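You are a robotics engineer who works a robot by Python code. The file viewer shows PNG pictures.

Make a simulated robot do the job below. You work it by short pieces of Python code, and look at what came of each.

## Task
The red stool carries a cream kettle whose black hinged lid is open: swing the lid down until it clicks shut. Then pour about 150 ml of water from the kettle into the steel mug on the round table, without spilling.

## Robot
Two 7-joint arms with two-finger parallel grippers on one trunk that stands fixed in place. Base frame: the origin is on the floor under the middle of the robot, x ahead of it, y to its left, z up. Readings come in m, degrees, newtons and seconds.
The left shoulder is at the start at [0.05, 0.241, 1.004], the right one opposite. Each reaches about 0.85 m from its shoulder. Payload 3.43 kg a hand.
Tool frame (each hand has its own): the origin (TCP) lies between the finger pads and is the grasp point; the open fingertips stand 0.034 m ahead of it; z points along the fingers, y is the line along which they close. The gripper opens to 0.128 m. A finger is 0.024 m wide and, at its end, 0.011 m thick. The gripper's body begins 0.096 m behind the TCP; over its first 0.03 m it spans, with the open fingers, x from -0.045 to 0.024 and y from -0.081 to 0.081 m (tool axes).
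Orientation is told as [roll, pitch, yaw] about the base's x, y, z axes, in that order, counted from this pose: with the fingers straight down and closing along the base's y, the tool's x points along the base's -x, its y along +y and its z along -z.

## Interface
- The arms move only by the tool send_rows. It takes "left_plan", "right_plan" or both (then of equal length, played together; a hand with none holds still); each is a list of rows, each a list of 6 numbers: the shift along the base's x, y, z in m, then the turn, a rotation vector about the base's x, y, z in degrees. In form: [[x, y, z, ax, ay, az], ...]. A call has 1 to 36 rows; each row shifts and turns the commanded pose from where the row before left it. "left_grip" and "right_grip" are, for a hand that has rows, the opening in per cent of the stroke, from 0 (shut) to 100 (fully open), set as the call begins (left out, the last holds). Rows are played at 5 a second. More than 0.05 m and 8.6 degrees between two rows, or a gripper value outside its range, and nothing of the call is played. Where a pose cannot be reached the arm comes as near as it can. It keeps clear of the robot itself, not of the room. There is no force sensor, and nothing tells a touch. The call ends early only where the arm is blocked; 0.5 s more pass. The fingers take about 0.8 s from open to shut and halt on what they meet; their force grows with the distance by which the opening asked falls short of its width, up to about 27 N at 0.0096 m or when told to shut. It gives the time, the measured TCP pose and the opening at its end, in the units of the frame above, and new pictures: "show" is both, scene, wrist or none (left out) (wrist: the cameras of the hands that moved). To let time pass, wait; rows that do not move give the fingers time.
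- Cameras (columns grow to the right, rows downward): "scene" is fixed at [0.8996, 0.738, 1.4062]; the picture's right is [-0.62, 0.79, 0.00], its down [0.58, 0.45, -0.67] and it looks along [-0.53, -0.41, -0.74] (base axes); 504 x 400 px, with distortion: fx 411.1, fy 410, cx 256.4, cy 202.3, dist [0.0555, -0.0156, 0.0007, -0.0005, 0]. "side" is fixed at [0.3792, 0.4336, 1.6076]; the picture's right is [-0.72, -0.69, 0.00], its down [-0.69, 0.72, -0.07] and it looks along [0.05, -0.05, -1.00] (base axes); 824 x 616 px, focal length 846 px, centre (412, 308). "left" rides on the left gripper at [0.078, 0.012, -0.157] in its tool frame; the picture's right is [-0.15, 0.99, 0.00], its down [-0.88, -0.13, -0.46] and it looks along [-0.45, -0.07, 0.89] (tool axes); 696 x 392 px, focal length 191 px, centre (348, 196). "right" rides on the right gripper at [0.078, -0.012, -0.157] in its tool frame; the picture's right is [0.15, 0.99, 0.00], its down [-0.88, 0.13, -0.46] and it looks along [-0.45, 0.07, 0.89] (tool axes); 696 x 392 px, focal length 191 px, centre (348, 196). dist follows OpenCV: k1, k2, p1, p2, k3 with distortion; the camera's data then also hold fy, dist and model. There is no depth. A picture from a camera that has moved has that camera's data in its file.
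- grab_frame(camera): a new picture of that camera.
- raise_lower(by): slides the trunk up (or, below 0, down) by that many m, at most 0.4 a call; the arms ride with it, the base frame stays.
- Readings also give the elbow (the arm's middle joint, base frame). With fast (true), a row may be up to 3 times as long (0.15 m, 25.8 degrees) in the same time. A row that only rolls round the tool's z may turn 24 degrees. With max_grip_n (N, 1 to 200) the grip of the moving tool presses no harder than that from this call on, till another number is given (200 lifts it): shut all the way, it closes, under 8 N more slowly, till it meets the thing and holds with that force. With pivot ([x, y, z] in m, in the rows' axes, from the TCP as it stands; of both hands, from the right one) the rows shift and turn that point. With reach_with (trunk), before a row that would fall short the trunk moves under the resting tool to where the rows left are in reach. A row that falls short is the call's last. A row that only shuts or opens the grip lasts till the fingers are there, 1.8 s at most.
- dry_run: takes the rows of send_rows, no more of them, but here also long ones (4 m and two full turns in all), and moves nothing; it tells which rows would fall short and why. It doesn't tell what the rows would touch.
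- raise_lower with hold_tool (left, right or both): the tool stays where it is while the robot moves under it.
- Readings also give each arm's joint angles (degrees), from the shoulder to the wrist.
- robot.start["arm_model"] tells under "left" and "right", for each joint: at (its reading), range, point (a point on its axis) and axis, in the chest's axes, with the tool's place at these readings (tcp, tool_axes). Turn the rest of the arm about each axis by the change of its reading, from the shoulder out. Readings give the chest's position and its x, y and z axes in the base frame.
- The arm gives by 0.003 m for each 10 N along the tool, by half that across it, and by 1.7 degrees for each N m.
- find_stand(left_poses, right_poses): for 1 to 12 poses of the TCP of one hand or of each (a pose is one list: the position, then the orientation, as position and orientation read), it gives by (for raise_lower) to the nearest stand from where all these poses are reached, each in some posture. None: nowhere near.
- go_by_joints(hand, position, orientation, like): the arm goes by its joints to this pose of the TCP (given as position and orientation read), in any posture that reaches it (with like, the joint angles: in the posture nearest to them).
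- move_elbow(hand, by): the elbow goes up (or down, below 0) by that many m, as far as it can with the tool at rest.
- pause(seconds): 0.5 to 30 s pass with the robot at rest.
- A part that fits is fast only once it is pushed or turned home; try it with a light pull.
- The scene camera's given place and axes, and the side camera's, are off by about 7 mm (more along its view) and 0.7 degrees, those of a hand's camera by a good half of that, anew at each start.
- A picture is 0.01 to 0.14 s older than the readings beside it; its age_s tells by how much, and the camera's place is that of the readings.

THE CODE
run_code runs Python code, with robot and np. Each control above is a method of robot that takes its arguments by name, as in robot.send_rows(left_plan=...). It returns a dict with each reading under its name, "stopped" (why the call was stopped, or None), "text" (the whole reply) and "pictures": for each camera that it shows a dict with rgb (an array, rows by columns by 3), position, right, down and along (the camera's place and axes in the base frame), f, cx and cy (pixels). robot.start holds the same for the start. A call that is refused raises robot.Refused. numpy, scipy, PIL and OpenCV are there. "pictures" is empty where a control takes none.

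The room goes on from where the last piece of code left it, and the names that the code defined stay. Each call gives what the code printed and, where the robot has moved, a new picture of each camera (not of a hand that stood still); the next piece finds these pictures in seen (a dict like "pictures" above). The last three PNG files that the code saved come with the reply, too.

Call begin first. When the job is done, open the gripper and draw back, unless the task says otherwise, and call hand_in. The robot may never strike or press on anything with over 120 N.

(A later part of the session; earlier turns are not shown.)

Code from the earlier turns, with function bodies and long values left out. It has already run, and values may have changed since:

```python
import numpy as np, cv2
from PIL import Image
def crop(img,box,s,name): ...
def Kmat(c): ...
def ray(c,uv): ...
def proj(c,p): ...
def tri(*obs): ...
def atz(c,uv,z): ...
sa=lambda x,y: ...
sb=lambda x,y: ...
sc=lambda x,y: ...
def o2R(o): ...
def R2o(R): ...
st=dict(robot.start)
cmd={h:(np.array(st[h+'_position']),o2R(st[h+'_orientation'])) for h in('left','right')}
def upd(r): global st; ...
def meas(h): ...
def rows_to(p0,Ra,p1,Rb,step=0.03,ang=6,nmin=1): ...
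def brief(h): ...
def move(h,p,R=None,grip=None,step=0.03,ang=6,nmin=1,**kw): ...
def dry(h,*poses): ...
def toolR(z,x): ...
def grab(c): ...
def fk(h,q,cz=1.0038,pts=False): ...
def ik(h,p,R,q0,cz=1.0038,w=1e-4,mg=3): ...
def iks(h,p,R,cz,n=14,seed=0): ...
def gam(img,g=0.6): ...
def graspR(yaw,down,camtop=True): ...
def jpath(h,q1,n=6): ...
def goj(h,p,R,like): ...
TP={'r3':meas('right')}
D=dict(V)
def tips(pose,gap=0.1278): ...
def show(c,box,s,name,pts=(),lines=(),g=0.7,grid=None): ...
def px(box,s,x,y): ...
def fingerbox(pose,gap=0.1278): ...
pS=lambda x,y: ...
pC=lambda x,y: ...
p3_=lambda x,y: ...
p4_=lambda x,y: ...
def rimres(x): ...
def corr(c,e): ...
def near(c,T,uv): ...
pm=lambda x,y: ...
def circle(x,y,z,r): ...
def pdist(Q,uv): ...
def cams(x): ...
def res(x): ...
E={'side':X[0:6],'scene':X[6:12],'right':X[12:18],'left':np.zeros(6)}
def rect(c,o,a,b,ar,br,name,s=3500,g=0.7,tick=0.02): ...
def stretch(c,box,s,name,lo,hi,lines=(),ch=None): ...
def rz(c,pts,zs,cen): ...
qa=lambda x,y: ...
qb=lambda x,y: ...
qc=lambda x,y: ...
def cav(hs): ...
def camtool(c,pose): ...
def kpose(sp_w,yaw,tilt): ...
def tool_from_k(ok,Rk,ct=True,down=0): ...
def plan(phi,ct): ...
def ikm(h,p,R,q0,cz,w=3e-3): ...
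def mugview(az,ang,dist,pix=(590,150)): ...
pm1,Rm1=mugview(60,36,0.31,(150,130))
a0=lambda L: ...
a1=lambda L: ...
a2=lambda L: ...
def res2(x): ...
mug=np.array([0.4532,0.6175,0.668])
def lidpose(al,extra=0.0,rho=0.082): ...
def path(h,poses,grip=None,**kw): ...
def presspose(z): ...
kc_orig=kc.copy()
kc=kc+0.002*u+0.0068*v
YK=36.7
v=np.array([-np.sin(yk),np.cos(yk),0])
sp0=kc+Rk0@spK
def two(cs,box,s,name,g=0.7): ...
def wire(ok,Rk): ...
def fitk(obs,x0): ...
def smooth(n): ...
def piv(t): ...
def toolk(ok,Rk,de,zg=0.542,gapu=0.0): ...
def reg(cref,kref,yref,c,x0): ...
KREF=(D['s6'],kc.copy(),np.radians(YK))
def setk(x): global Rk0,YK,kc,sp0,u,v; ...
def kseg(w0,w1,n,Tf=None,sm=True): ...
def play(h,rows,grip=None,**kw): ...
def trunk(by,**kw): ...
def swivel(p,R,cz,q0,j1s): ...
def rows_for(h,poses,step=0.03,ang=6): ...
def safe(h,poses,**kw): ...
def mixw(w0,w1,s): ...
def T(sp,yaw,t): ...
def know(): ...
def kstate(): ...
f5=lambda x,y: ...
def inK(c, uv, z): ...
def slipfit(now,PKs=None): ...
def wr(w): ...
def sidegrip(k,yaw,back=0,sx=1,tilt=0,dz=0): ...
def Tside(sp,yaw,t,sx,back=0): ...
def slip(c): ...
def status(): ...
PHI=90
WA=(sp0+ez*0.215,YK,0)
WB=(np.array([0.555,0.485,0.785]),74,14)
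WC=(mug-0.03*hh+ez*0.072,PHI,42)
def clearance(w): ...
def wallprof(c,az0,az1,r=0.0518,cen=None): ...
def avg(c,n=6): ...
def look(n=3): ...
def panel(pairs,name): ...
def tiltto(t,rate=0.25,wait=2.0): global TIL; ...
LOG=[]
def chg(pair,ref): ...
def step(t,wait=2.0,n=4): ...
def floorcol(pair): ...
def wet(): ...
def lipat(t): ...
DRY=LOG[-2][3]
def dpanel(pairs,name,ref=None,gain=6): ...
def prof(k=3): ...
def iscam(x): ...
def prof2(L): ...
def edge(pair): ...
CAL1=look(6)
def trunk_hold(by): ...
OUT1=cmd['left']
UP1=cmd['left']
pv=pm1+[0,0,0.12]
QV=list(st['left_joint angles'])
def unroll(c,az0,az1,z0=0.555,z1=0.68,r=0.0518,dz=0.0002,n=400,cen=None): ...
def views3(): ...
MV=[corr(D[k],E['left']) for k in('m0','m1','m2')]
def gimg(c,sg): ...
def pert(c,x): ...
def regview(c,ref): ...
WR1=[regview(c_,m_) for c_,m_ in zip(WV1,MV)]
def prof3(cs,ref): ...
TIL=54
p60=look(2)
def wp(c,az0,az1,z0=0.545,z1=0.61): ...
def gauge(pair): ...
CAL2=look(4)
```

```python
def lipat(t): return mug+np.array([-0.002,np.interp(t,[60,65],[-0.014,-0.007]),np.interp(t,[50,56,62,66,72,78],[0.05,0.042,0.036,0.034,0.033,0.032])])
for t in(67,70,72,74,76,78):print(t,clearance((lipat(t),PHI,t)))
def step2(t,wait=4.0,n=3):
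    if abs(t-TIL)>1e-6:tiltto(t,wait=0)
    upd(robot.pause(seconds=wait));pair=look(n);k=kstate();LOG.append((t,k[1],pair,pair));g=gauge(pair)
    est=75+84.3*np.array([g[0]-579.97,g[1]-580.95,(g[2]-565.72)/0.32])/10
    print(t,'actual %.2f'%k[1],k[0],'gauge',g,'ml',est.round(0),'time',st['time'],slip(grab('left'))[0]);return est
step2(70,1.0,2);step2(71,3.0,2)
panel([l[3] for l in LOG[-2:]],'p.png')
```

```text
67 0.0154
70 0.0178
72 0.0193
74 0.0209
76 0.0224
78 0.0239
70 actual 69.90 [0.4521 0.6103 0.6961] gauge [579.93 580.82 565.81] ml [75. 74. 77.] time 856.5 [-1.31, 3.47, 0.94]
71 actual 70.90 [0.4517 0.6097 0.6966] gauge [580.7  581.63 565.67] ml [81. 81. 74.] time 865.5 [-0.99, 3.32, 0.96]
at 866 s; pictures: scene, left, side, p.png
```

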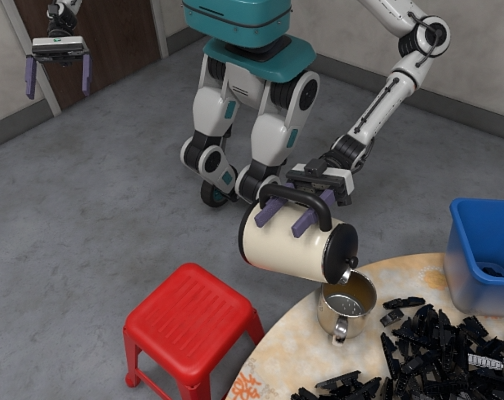

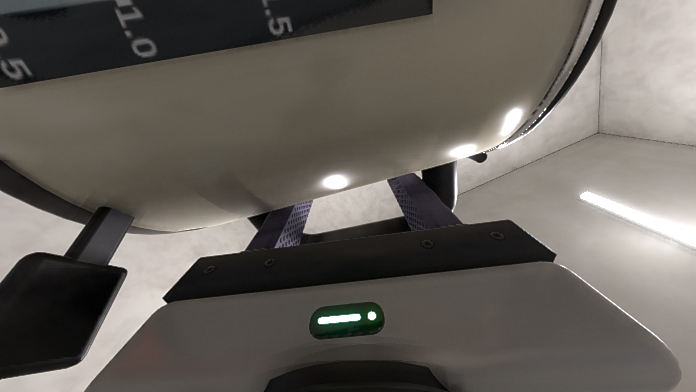

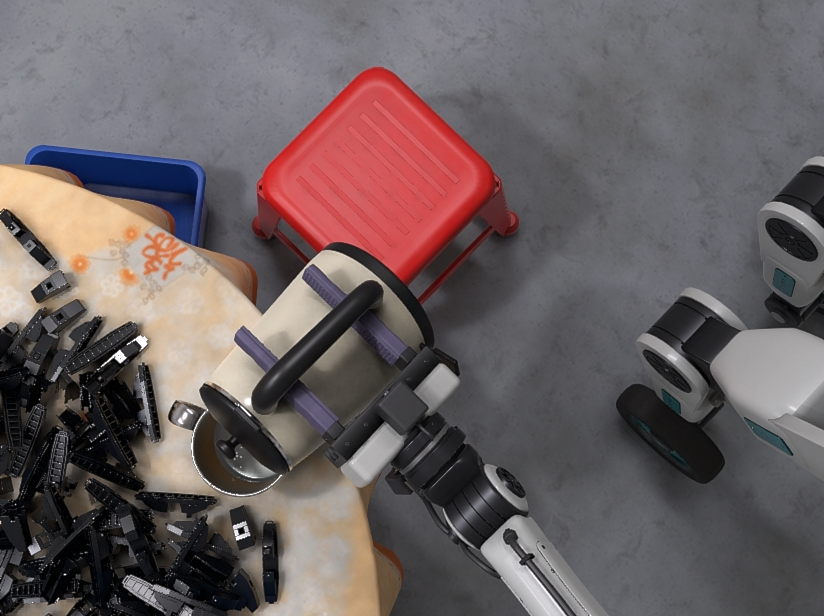

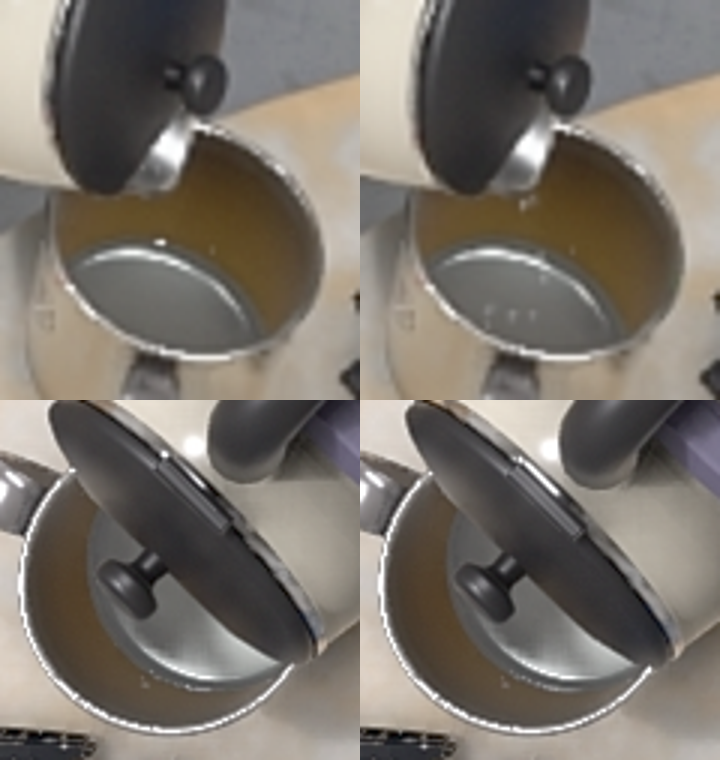

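```python
for t in(71.7,72.3):
    e_=step2(t,4.0,2)
    if np.median(e_)>125:break
panel([l[3] for l in LOG[-2:]],'p.png')
```

```text
71.7 actual 71.40 [0.4526 0.6086 0.6987] gauge [581.88 583.32 566.06] ml [91. 95. 84.] time 877.6 [-0.43, 3.27, 0.95]
72.3 actual 71.80 [0.4536 0.6101 0.6976] gauge [583.61 584.89 566.29] ml [106. 108.  90.] time 885.5 [-0.06, 3.12, 0.97]
at 887 s; pictures: scene, left, side, p.png
```

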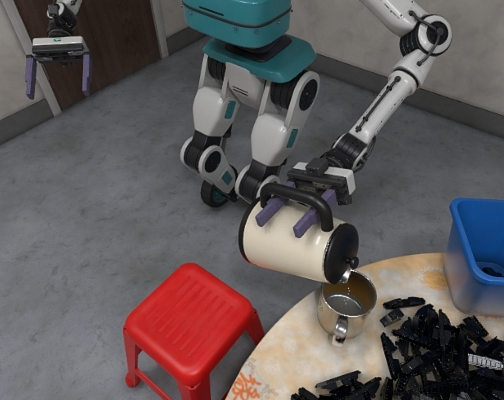

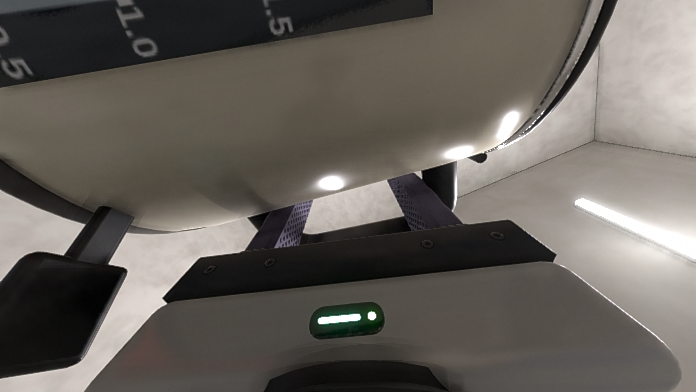

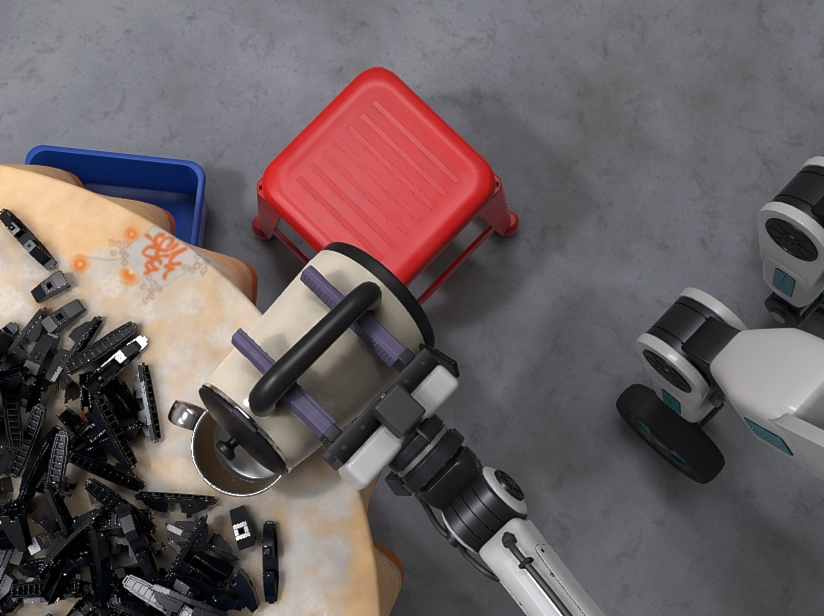

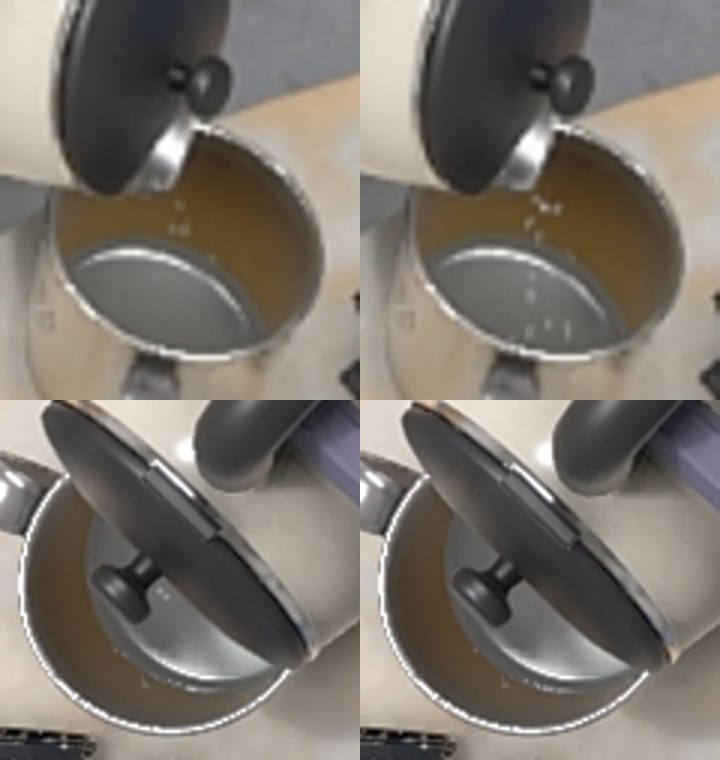

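```python
t=72.8
for i in range(10):
    e_=step2(t,1.0,1)
    if e_[:2].mean()>=133:break
    if i==3:t=73.2
tiltto(68.5,rate=0.6,wait=0)
e_=step2(68.5,3.0,4)
panel([CAL2,LOG[-2][3],LOG[-1][3]],'p.png');dpanel([CAL2,LOG[-1][3]],'d.png',gain=4)
```

```text
72.8 actual 72.50 [0.4515 0.608  0.6958] gauge [584.5  585.56 566.75] ml [113. 114. 102.] time 891.8 [0.19, 2.99, 0.97]
72.8 actual 72.30 [0.4528 0.6089 0.6964] gauge [584.36 585.64 566.99] ml [112. 115. 108.] time 893.4 [0.26, 2.97, 0.97]
72.8 actual 72.50 [0.4521 0.6087 0.6958] gauge [585.08 585.65 566.93] ml [118. 115. 107.] time 895.3 [0.38, 2.91, 0.96]
72.8 actual 72.50 [0.4505 0.6088 0.6975] gauge [585.13 586.36 567.23] ml [118. 121. 115.] time 897.8 [0.55, 3.05, 0.96]
73.2 actual 72.80 [0.4538 0.6124 0.6982] gauge [586.33 587.48 567.38] ml [129. 130. 119.] time 904.5 [0.78, 3.01, 0.97]
73.2 actual 72.70 [0.453  0.6124 0.6984] gauge [586.66 587.87 567.55] ml [131. 133. 123.] time 907.8 [0.84, 3.03, 0.97]
73.2 actual 72.90 [0.4539 0.6119 0.6984] gauge [586.71 588.03 567.6 ] ml [132. 135. 125.] time 910.8 [1.0, 2.96, 0.98]
68.5 actual 68.10 [0.4507 0.6099 0.6974] gauge [586.32 587.03 567.74] ml [129. 126. 128.] time 921.2 [1.29, 2.94, 0.97]
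at 924 s; pictures: scene, left, side, p.png, d.png
```

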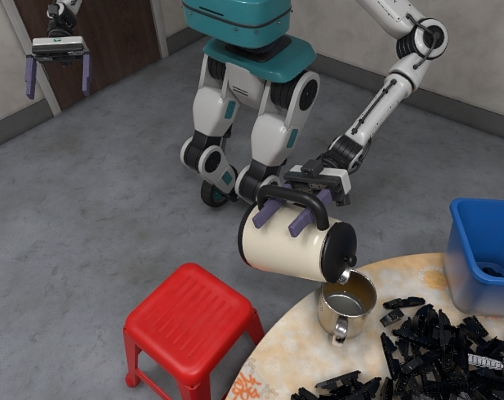

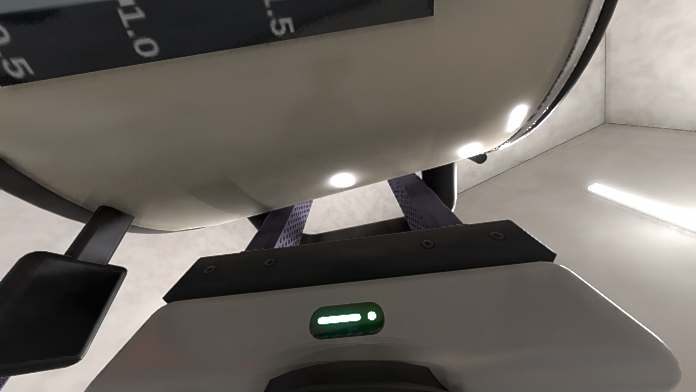

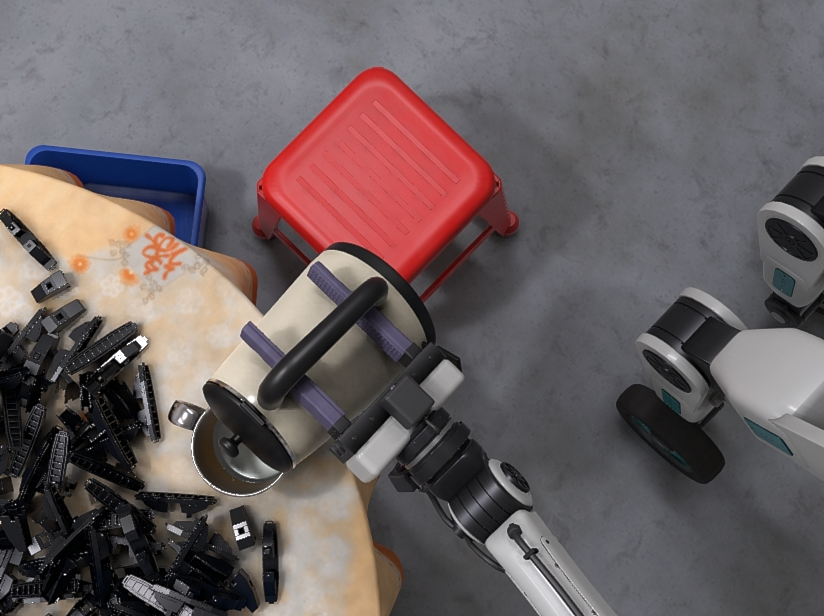

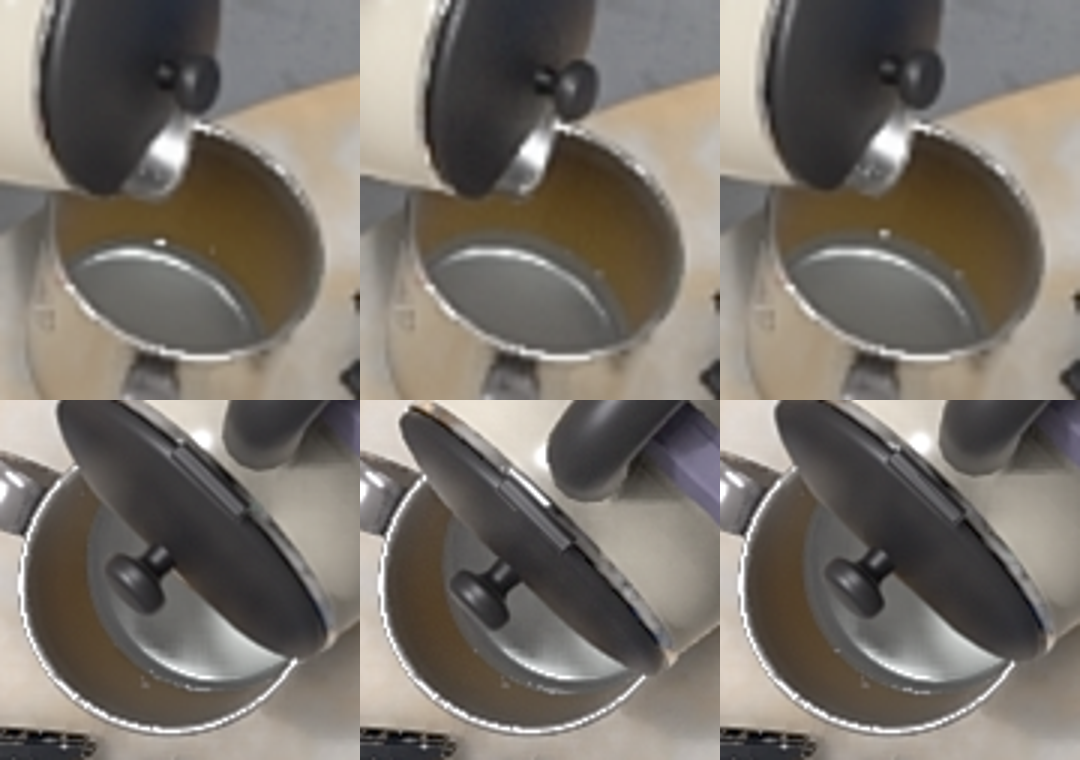

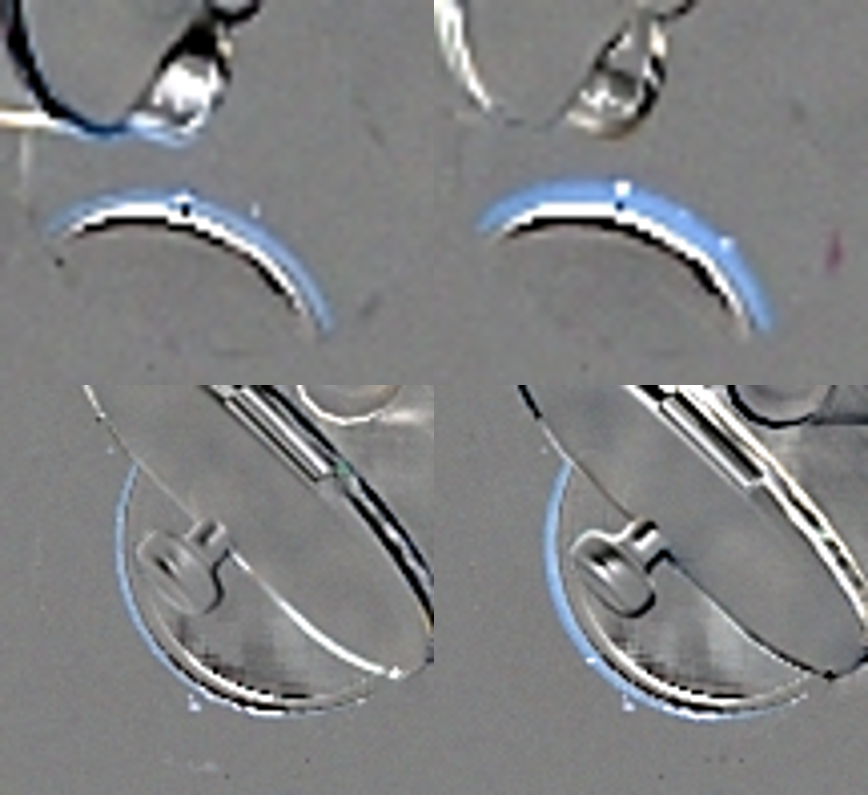

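```python
tiltto(72.5,rate=0.4,wait=0)
t=73.6
for i in range(16):
    e_=step2(t,1.0,1)
    if (e_[0]+e_[1]-12+e_[2]+3)/3>=148:break
    if i in(2,6,10):t+=0.35
tiltto(69,rate=0.6,wait=0)
e_=step2(69,3.0,4)
panel([CAL2,LOG[-2][3],LOG[-1][3]],'p.png');dpanel([CAL2,LOG[-1][3]],'d.png',gain=4)
```

```text
73.6 actual 73.00 [0.4515 0.6099 0.6976] gauge [587.13 588.85 567.92] ml [135. 142. 133.] time 937.9 [2.03, 2.9, 0.98]
73.6 actual 73.40 [0.4526 0.6093 0.6967] gauge [587.75 589.19 567.92] ml [141. 144. 133.] time 942.2 [2.23, 2.84, 0.97]
73.6 actual 73.40 [0.4519 0.6086 0.6969] gauge [587.79 589.25 568.11] ml [141. 145. 138.] time 945.8 [2.24, 2.86, 0.97]
73.94999999999999 actual 73.40 [0.4528 0.6107 0.697 ] gauge [588.16 589.89 568.15] ml [144. 150. 139.] time 950.4 [2.43, 2.77, 0.96]
73.94999999999999 actual 73.80 [0.4522 0.6093 0.6966] gauge [588.69 589.97 568.05] ml [149. 151. 136.] time 953.3 [2.59, 2.91, 0.96]
73.94999999999999 actual 73.50 [0.4522 0.61   0.697 ] gauge [588.76 590.46 568.21] ml [149. 155. 141.] time 956.6 [2.73, 2.87, 0.97]
73.94999999999999 actual 73.70 [0.4529 0.6095 0.6968] gauge [588.8  590.46 568.2 ] ml [149. 155. 140.] time 960.2 [2.83, 2.8, 0.97]
74.29999999999998 actual 73.90 [0.4524 0.6094 0.6967] gauge [589.03 590.63 568.69] ml [151. 157. 153.] time 967.1 [3.09, 2.72, 0.97]
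69 actual 69.00 [0.4521 0.6097 0.6955] gauge [589.02 590.21 568.58] ml [151. 153. 150.] time 976.1 [3.44, 2.7, 0.96]
at 979 s; pictures: scene, side, p.png, d.png
```

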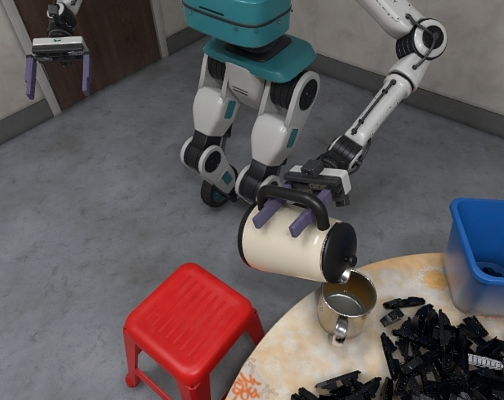

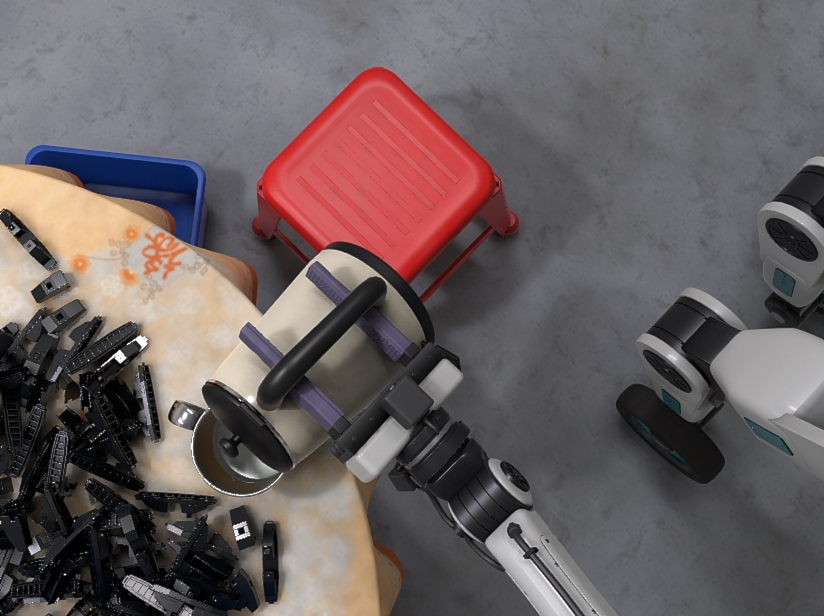

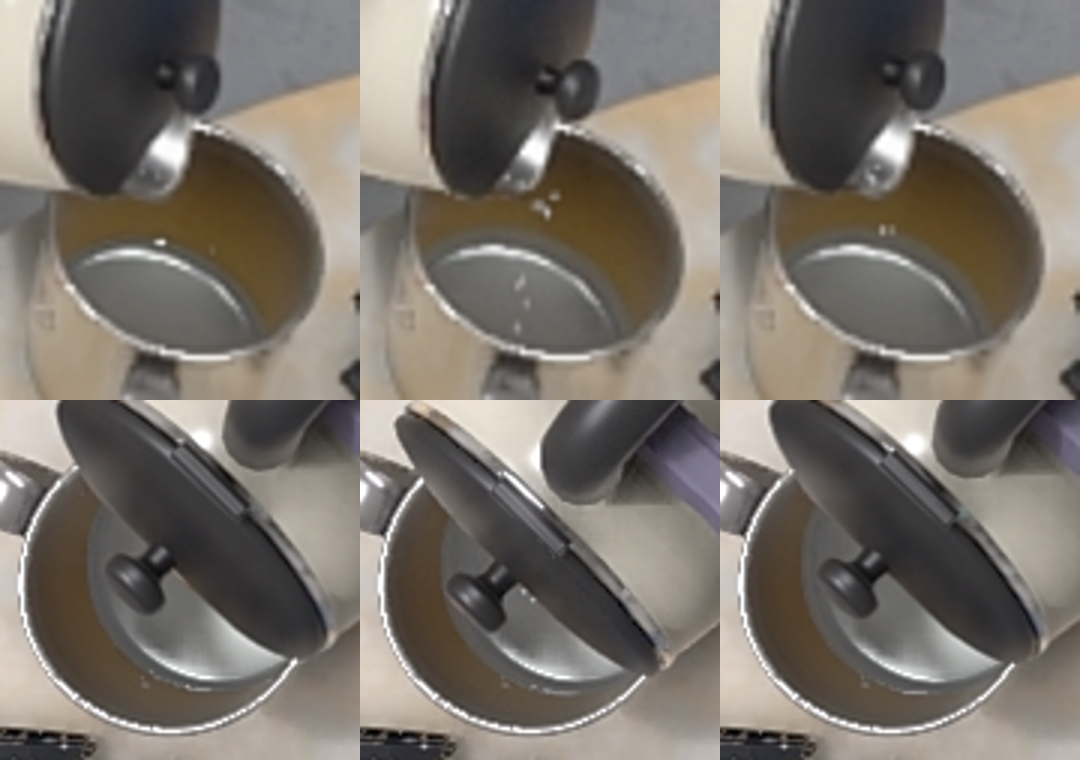

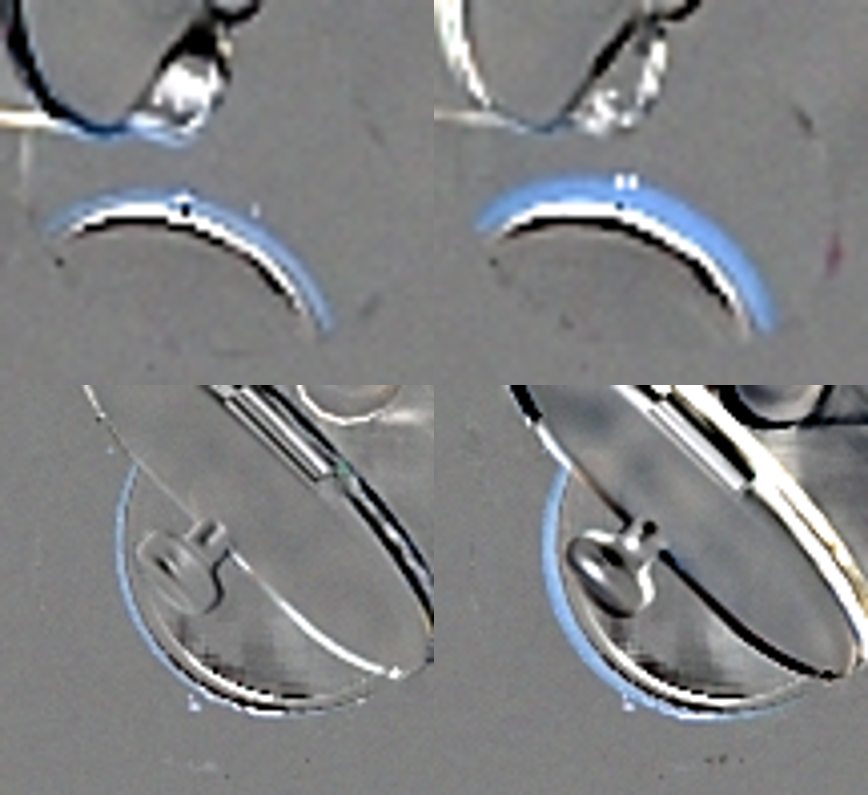

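```python
CAL3=LOG[-1][3]
tiltto(60,rate=0.5,wait=2.0);tiltto(54,rate=0.5,wait=0.5)
safe('left',kseg((lipat(54),PHI,54),WC,24));status()
safe('left',kseg(WC,WB,28));status()
safe('left',kseg(WB,WA,24));status()
print(gauge(look(3)))
```

```text
left t 1002.2 [0.4816, 0.4064, 0.7822] [90.6, -41.0, -90.2] gap 0.0774 q [-22.4, 37.8, -5.8, 94.0, 54.1, 24.3, -66.9] elb [-0.0243, 0.4317, 0.9097] chest 1.148 stop None
lip [0.4556 0.5862 0.7342] tilt 42.50 yaw 90.7 side -0.61 gap 0.0774 slip [[3.43, 3.04, 0.96], [-0.76, 0.95, 0.96], [6.39, 5.69, 0.95]]
left t 1011.3 [0.5312, 0.3032, 0.7364] [90.5, -13.8, -105.7] gap 0.0774 q [-3.0, 36.9, -27.1, 77.5, 34.4, 29.6, -75.2] elb [0.056, 0.4209, 0.8931] chest 1.149 stop None
lip [0.5549 0.4853 0.7759] tilt 15.31 yaw 76.2 side -0.55 gap 0.0774 slip [[3.22, 3.46, 0.94], [-0.31, 1.99, 0.96], [6.18, 5.97, 0.98]]
left t 1017.2 [0.5669, 0.2022, 0.7212] [90.9, -0.2, -127.6] gap 0.0775 q [18.9, 34.4, -50.0, 58.7, 14.9, 40.8, -64.7] elb [0.15, 0.4023, 0.9031] chest 1.149 stop None
lip [0.6476 0.3513 0.8022] tilt 1.92 yaw 80.3 side -0.91 gap 0.0775 slip [[3.51, 3.84, 0.94], [-0.36, 2.15, 0.96], [6.12, 6.14, 0.98]]
[590.04 589.39 568.6 ]
at 1019 s; pictures: scene, left, side
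```

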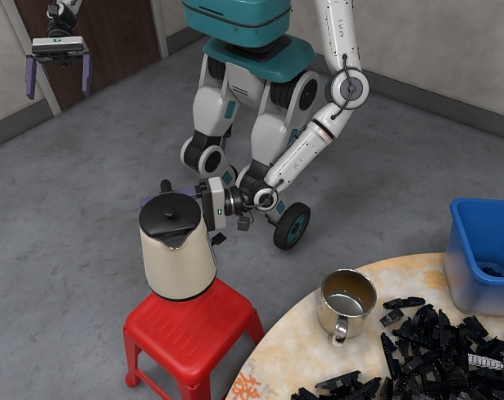

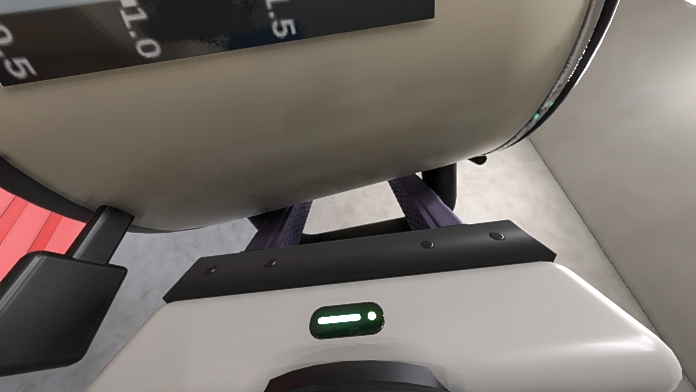

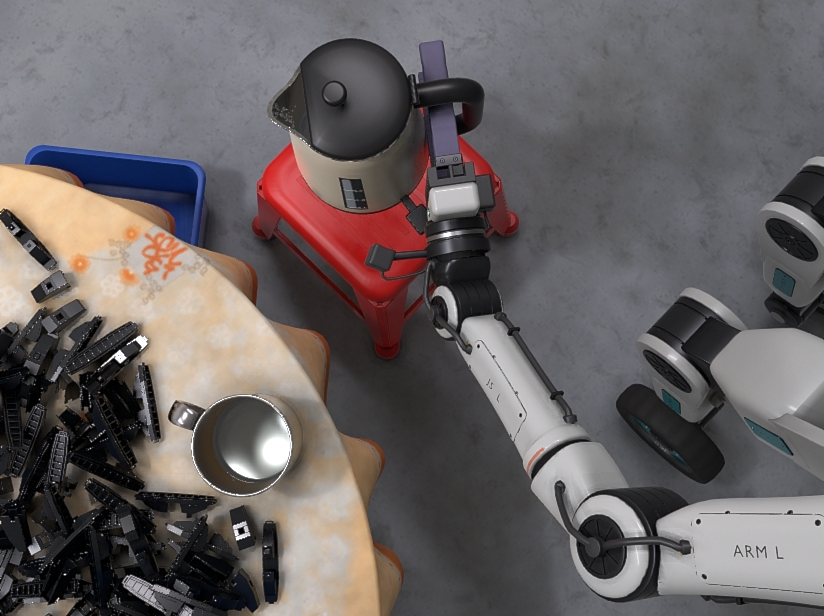

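```python
trunk_hold(-0.185);status()
old=(sp0.copy(),YK)
setk([0.598,0.295,np.radians(47.5)])
safe('left',kseg((old[0]+[0,0,0.03],old[1],0),(sp0+[0,0,0.022],YK,-1.0),10));status()
safe('left',kseg((sp0+[0,0,0.022],YK,-1.0),(sp0+[0,0,0.010],YK,-1.5),5));status();print(meas('left')[0]-cmd['left'][0])
safe('left',kseg((sp0+[0,0,0.010],YK,-1.5),(sp0+[0,0,0.002],YK,-0.8),5));status();print(meas('left')[0]-cmd['left'][0])
safe('left',kseg((sp0+[0,0,0.002],YK,-0.8),(sp0+[0,0,-0.001],YK,0),4));status();print(meas('left')[0]-cmd['left'][0])
```

```text
left t 1024.8 [0.5659, 0.2026, 0.5364] [90.7, -0.2, -127.9] gap 0.0775 q [19.7, 35.0, -51.7, 58.9, 16.4, 40.6, -65.0] elb [0.1512, 0.406, 0.7189] chest 0.964 stop None
dz -0.18500000000000005 cmd [0.5655 0.2037 0.5407] meas [0.5659 0.2026 0.5364]
lip [0.6476 0.3511 0.6174] tilt 1.84 yaw 74.5 side -0.71 gap 0.0775 slip [[3.42, 3.9, 0.97], [-0.34, 2.29, 0.96], [6.05, 6.38, 0.97]]
left t 1030.3 [0.5593, 0.2109, 0.5261] [90.9, 0.9, -132.2] gap 0.0775 q [22.8, 34.5, -55.3, 50.9, 12.5, 48.9, -60.8] elb [0.1638, 0.4016, 0.7264] chest 0.964 stop None
lip [0.6507 0.3519 0.6103] tilt 1.08 yaw 104.1 side -0.90 gap 0.0775 slip [[3.38, 4.03, 0.97], [-0.47, 2.47, 0.95], [6.14, 6.56, 0.97]]
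left t 1033.0 [0.5601, 0.2114, 0.5111] [90.6, 1.4, -132.2] gap 0.0775 q [23.8, 31.8, -55.6, 45.1, 11.4, 51.9, -60.8] elb [0.1725, 0.3914, 0.7183] chest 0.964 stop None
lip [0.6513 0.3515 0.5968] tilt 0.61 yaw 128.3 side -0.60 gap 0.0775 slip [[3.46, 3.98, 0.97], [-0.33, 2.36, 0.96], [6.08, 6.49, 0.96]]
[ 0.0007 -0.0024 -0.0053]
left t 1035.8 [0.5601, 0.2114, 0.5096] [90.3, 1.2, -132.3] gap 0.0774 q [23.9, 31.6, -55.7, 44.7, 11.0, 51.6, -60.5] elb [0.1721, 0.3877, 0.7188] chest 0.9638 stop None
lip [0.652  0.3513 0.5949] tilt 0.42 yaw 92.7 side -0.30 gap 0.0774 slip [[3.79, 4.07, 0.98], [-0.03, 2.09, 0.97], [6.34, 6.46, 0.94]]
[ 0.0014 -0.0016 -0.0008]
left t 1037.5 [0.5601, 0.2115, 0.5095] [90.1, 1.0, -132.3] gap 0.0774 q [23.9, 31.7, -55.7, 45.0, 10.9, 51.3, -60.1] elb [0.1696, 0.3893, 0.7182] chest 0.9638 stop None
lip [0.6524 0.3514 0.5943] tilt 0.51 yaw 59.0 side -0.10 gap 0.0774 slip [[3.98, 3.92, 0.98], [0.22, 1.84, 0.97], [6.65, 6.52, 0.94]]
[ 0.0023 -0.0006 -0.0002]
at 1038 s; pictures: scene, right, left, side
```

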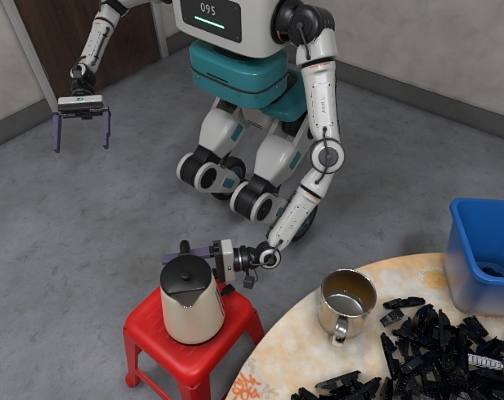

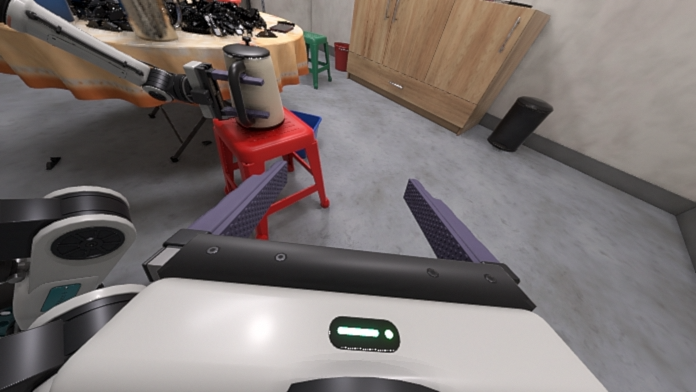

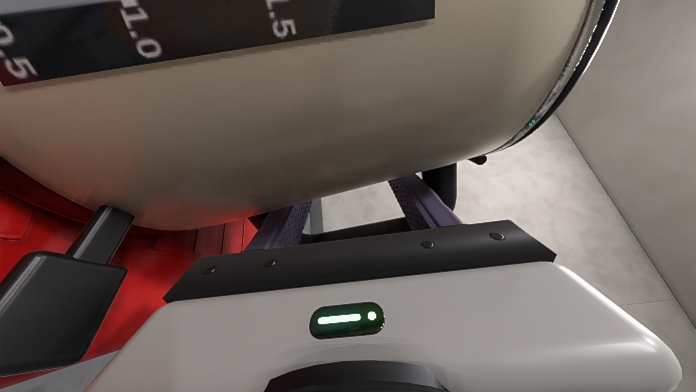

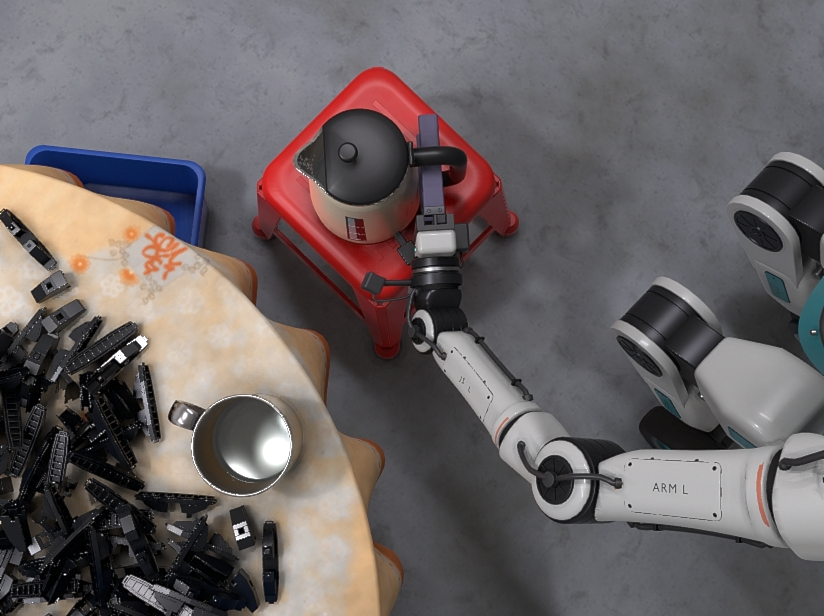

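```python
play('left',[[0]*6]*2,grip=45);brief('left');status()
play('left',[[0]*6]*2,grip=10);brief('left')
REL2=cmd['left']
move('left',cmd['left'][0]+0.11*v,step=0.012)
OUT2=cmd['left']
s_=corr(avg('side',2),E['side']);x=reg(*KREF,s_,[kc[0],kc[1],np.radians(YK)]);print(x[:2],np.degrees(x[2]),kc,YK,kc_orig)
LIDV=corr(avg('left',4),E['left'])
Image.fromarray(np.hstack([np.array(Image.fromarray(gam(c_['rgb'],0.7)).crop((350,0,500,170)).resize((600,680),Image.BICUBIC)) for c_ in (D['l21'],LIDV)])).save('lid.png')
```

```text
left t 1040.8 [0.5593, 0.2115, 0.508] [90.4, 1.9, -132.3] gap 0.0579 q [23.9, 31.1, -55.4, 43.8, 10.5, 52.4, -61.0] elb [0.1689, 0.3864, 0.7155] chest 0.9638 stop None
lip [0.6504 0.3507 0.5953] tilt 0.57 yaw -177.3 side -0.40 gap 0.0579 slip [[4.2, 0.31, 0.96], [2.17, 1.87, 0.97], [6.45, -1.06, 0.96]]
left t 1042.0 [0.559, 0.2094, 0.5074] [90.5, 1.9, -132.3] gap 0.0128 q [23.9, 30.9, -55.4, 43.5, 10.5, 52.5, -61.0] elb [0.1744, 0.3858, 0.7145] chest 0.9638 stop None
left t 1044.5 [0.4775, 0.2855, 0.5079] [90.3, 1.9, -132.3] gap 0.0128 q [12.1, 44.6, -53.6, 55.4, 16.1, 57.7, -64.3] elb [0.1115, 0.4456, 0.7374] chest 0.9609 stop None
[0.6004 0.2949] 46.35101287006024 [0.598 0.295 0.   ] 47.5 [0.5972 0.3064 0.    ]
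at 1044 s; pictures: scene, left, side, lid.png
```

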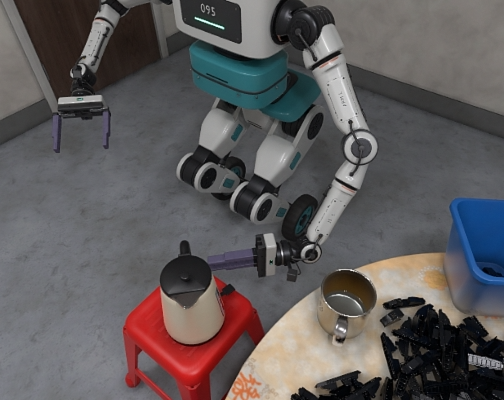

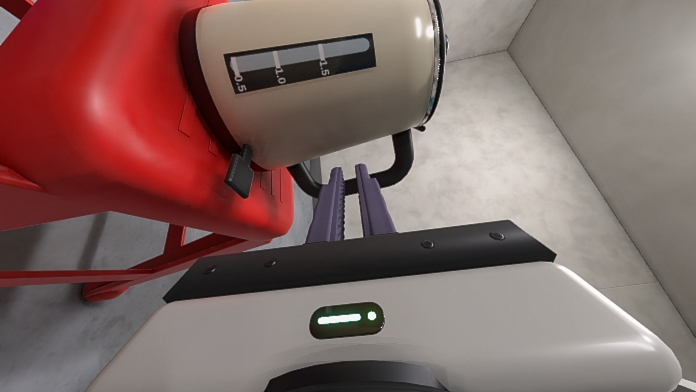

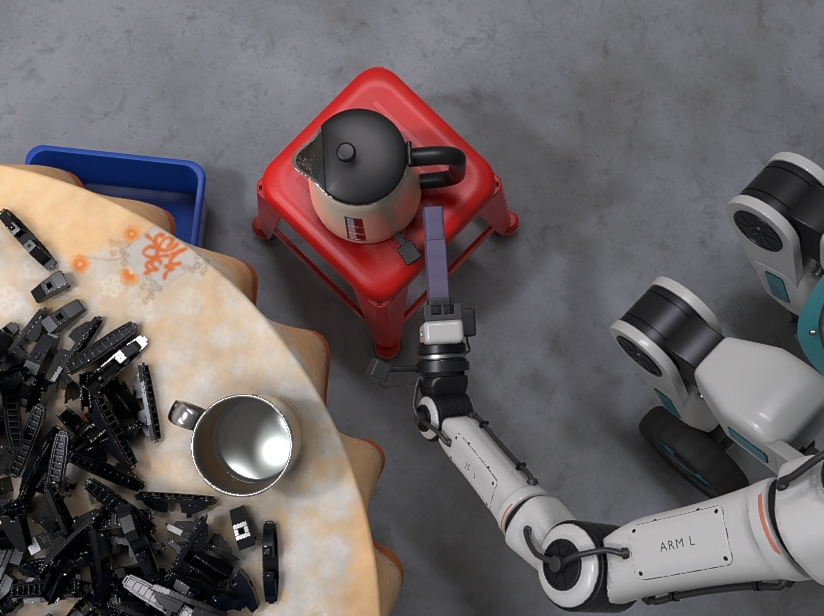

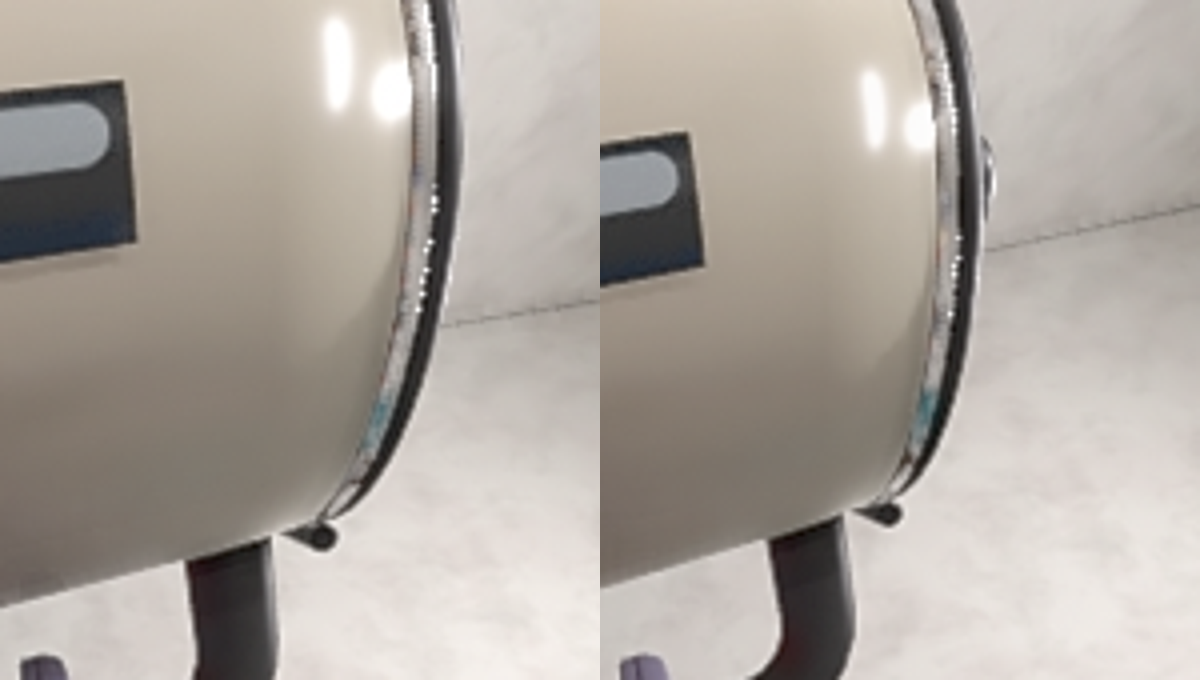

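```python
move('left',np.array([0.446,0.292,0.54]),OUT1[1],step=0.015,ang=2)
move('left',UP1[0],UP1[1],step=0.035,grip=0)
LIDV2=corr(avg('left',3),E['left'])
jpath('left',np.array(QV),5)
goj('left',pv,Rm1,QV)
trunk(0.845-st['chest position'][2])
move('left',TP['m0'][0],TP['m0'][1],step=0.01)
WV2=views3()
WR2=[regview(c_,m_) for c_,m_ in zip(WV2,MV)]
def prof4(cs,ref):
    azc=np.degrees(np.arctan2(mug[1]-ref['position'][1],mug[0]-ref['position'][0]))
    ims=[]
    for c_ in cs:
        U,Zu=unroll(c_,azc-60,azc+60,z0=0.55,z1=0.595,dz=0.0001,n=360);im=gam(np.clip(U,0,255).astype(np.uint8),0.7).copy()
        for z in np.arange(0.555,0.595,0.005):
            i=int(round((0.595-z)/0.0001));im[i,::12]=[255,0,0];cv2.putText(im,'%.0f'%(z*1000),(2,i+4),0,0.4,(0,255,0),1)
        ims.append(im)
    return np.hstack(ims)
Image.fromarray(np.vstack([prof4([MV[0],WR1[0],WR2[0]],MV[0]),prof4([MV[2],WR1[2],WR2[2]],MV[2])])).save('u.png')
Image.fromarray(np.vstack([np.hstack([gam(a_['rgb'],0.8)[:300,:400],gam(b_['rgb'],0.8)[:300,:400]]) for a_,b_ in zip(MV,WV2)])).resize((1200,1350),Image.BICUBIC).save('w.png')
```

```text
left t 1045.7 [0.4464, 0.29, 0.5382] [90.3, 1.7, -127.8] gap 0.0128 q [0.2, 52.2, -46.1, 73.6, 23.9, 49.7, -72.6] elb [0.0661, 0.48, 0.7596] chest 0.9609 stop None
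left t 1047.7 [0.4273, 0.2946, 0.7986] [90.2, 1.7, -127.8] gap 0.0001 q [-22.6, 108.3, -30.5, 123.3, 75.9, 54.1, -94.2] elb [0.096, 0.5401, 1.0433] chest 0.9694 stop None
[0.4271 0.2951 0.7983] z [ 0.79 -0.61  0.  ] x [0.61 0.79 0.03] wr [0.2415 0.4399 0.7977] el [0.0996 0.5386 1.0437]
[0.3864 0.2585 0.8496] z [ 0.45 -0.89  0.04] x [0.85 0.44 0.3 ] wr [0.2814 0.4693 0.8408] el [0.0854 0.5366 1.0587]
[0.3367 0.2738 0.8319] z [ 0.12 -0.96 -0.27] x [ 0.9  -0.01  0.43] wr [0.3091 0.4993 0.8955] el [0.0672 0.5343 1.0706]
[0.3185 0.3624 0.7914] z [-0.01 -0.71 -0.71] x [ 0.88 -0.34  0.33] wr [0.3212 0.5294 0.9582] el [0.0457 0.5319 1.0786]
[0.3258 0.5125 0.7929] z [ 0.05 -0.2  -0.98] x [ 0.93 -0.35  0.11] wr [0.3154 0.5592 1.024 ] el [0.0218 0.5294 1.0817]
left t 1051.3 [0.3261, 0.5135, 0.7853] [9.9, 6.4, 159.7] gap 0.0001 q [21.1, 113.9, -33.4, 101.3, -57.6, 74.4, -26.3] elb [0.0234, 0.5282, 1.0827] chest 0.9692 stop None
left t 1053.3 [0.3264, 0.512, 0.6618] [9.8, 6.5, 159.7] gap 0.0001 q [22.1, 113.3, -33.7, 101.4, -58.3, 74.9, -25.8] elb [0.0243, 0.5292, 0.9571] chest 0.8456 stop None
left t 1053.8 [0.3265, 0.5108, 0.6648] [9.4, 6.7, 159.1] gap 0.0001 q [22.4, 113.6, -33.6, 101.9, -58.5, 74.8, -26.0] elb [0.0209, 0.5313, 0.9591] chest 0.8456 stop None
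left t 1054.8 [0.3283, 0.5113, 0.7214] [9.4, 6.8, 159.1] gap 0.0001 q [22.7, 116.2, -26.5, 99.2, -55.1, 82.6, -25.6] elb [0.0171, 0.5244, 0.9718] chest 0.8455 stop None
left t 1056.2 [0.3541, 0.572, 0.719] [18.2, 0.2, 159.2] gap 0.0001 q [-15.8, 112.6, 3.4, 68.3, -50.6, 97.6, -39.1] elb [0.104, 0.5287, 0.9568] chest 0.8455 stop None
left t 1058.7 [0.2861, 0.5327, 0.7174] [-8.5, 4.2, 147.9] gap 0.0001 q [38.6, 126.0, -40.8, 116.5, -69.0, 73.3, -29.6] elb [-0.0453, 0.5008, 0.9849] chest 0.8442 stop None
left t 1059.7 [0.2863, 0.5335, 0.6765] [-8.4, 4.2, 147.9] gap 0.0001 q [37.8, 124.2, -46.5, 118.4, -73.3, 67.4, -27.9] elb [-0.0371, 0.5039, 0.9792] chest 0.8442 stop None
reg [ 0.51  0.41 -1.29 -1.22  0.76  0.21] 14773 0.036
reg [-0.64  0.29 -1.68 -0.42  0.12  1.47] 19041 0.047
reg [ 0.46 -0.04 -1.26 -0.47  1.6   1.51] 17637 0.051
at 1060 s; pictures: scene, right, left, side, u.png, w.png
```

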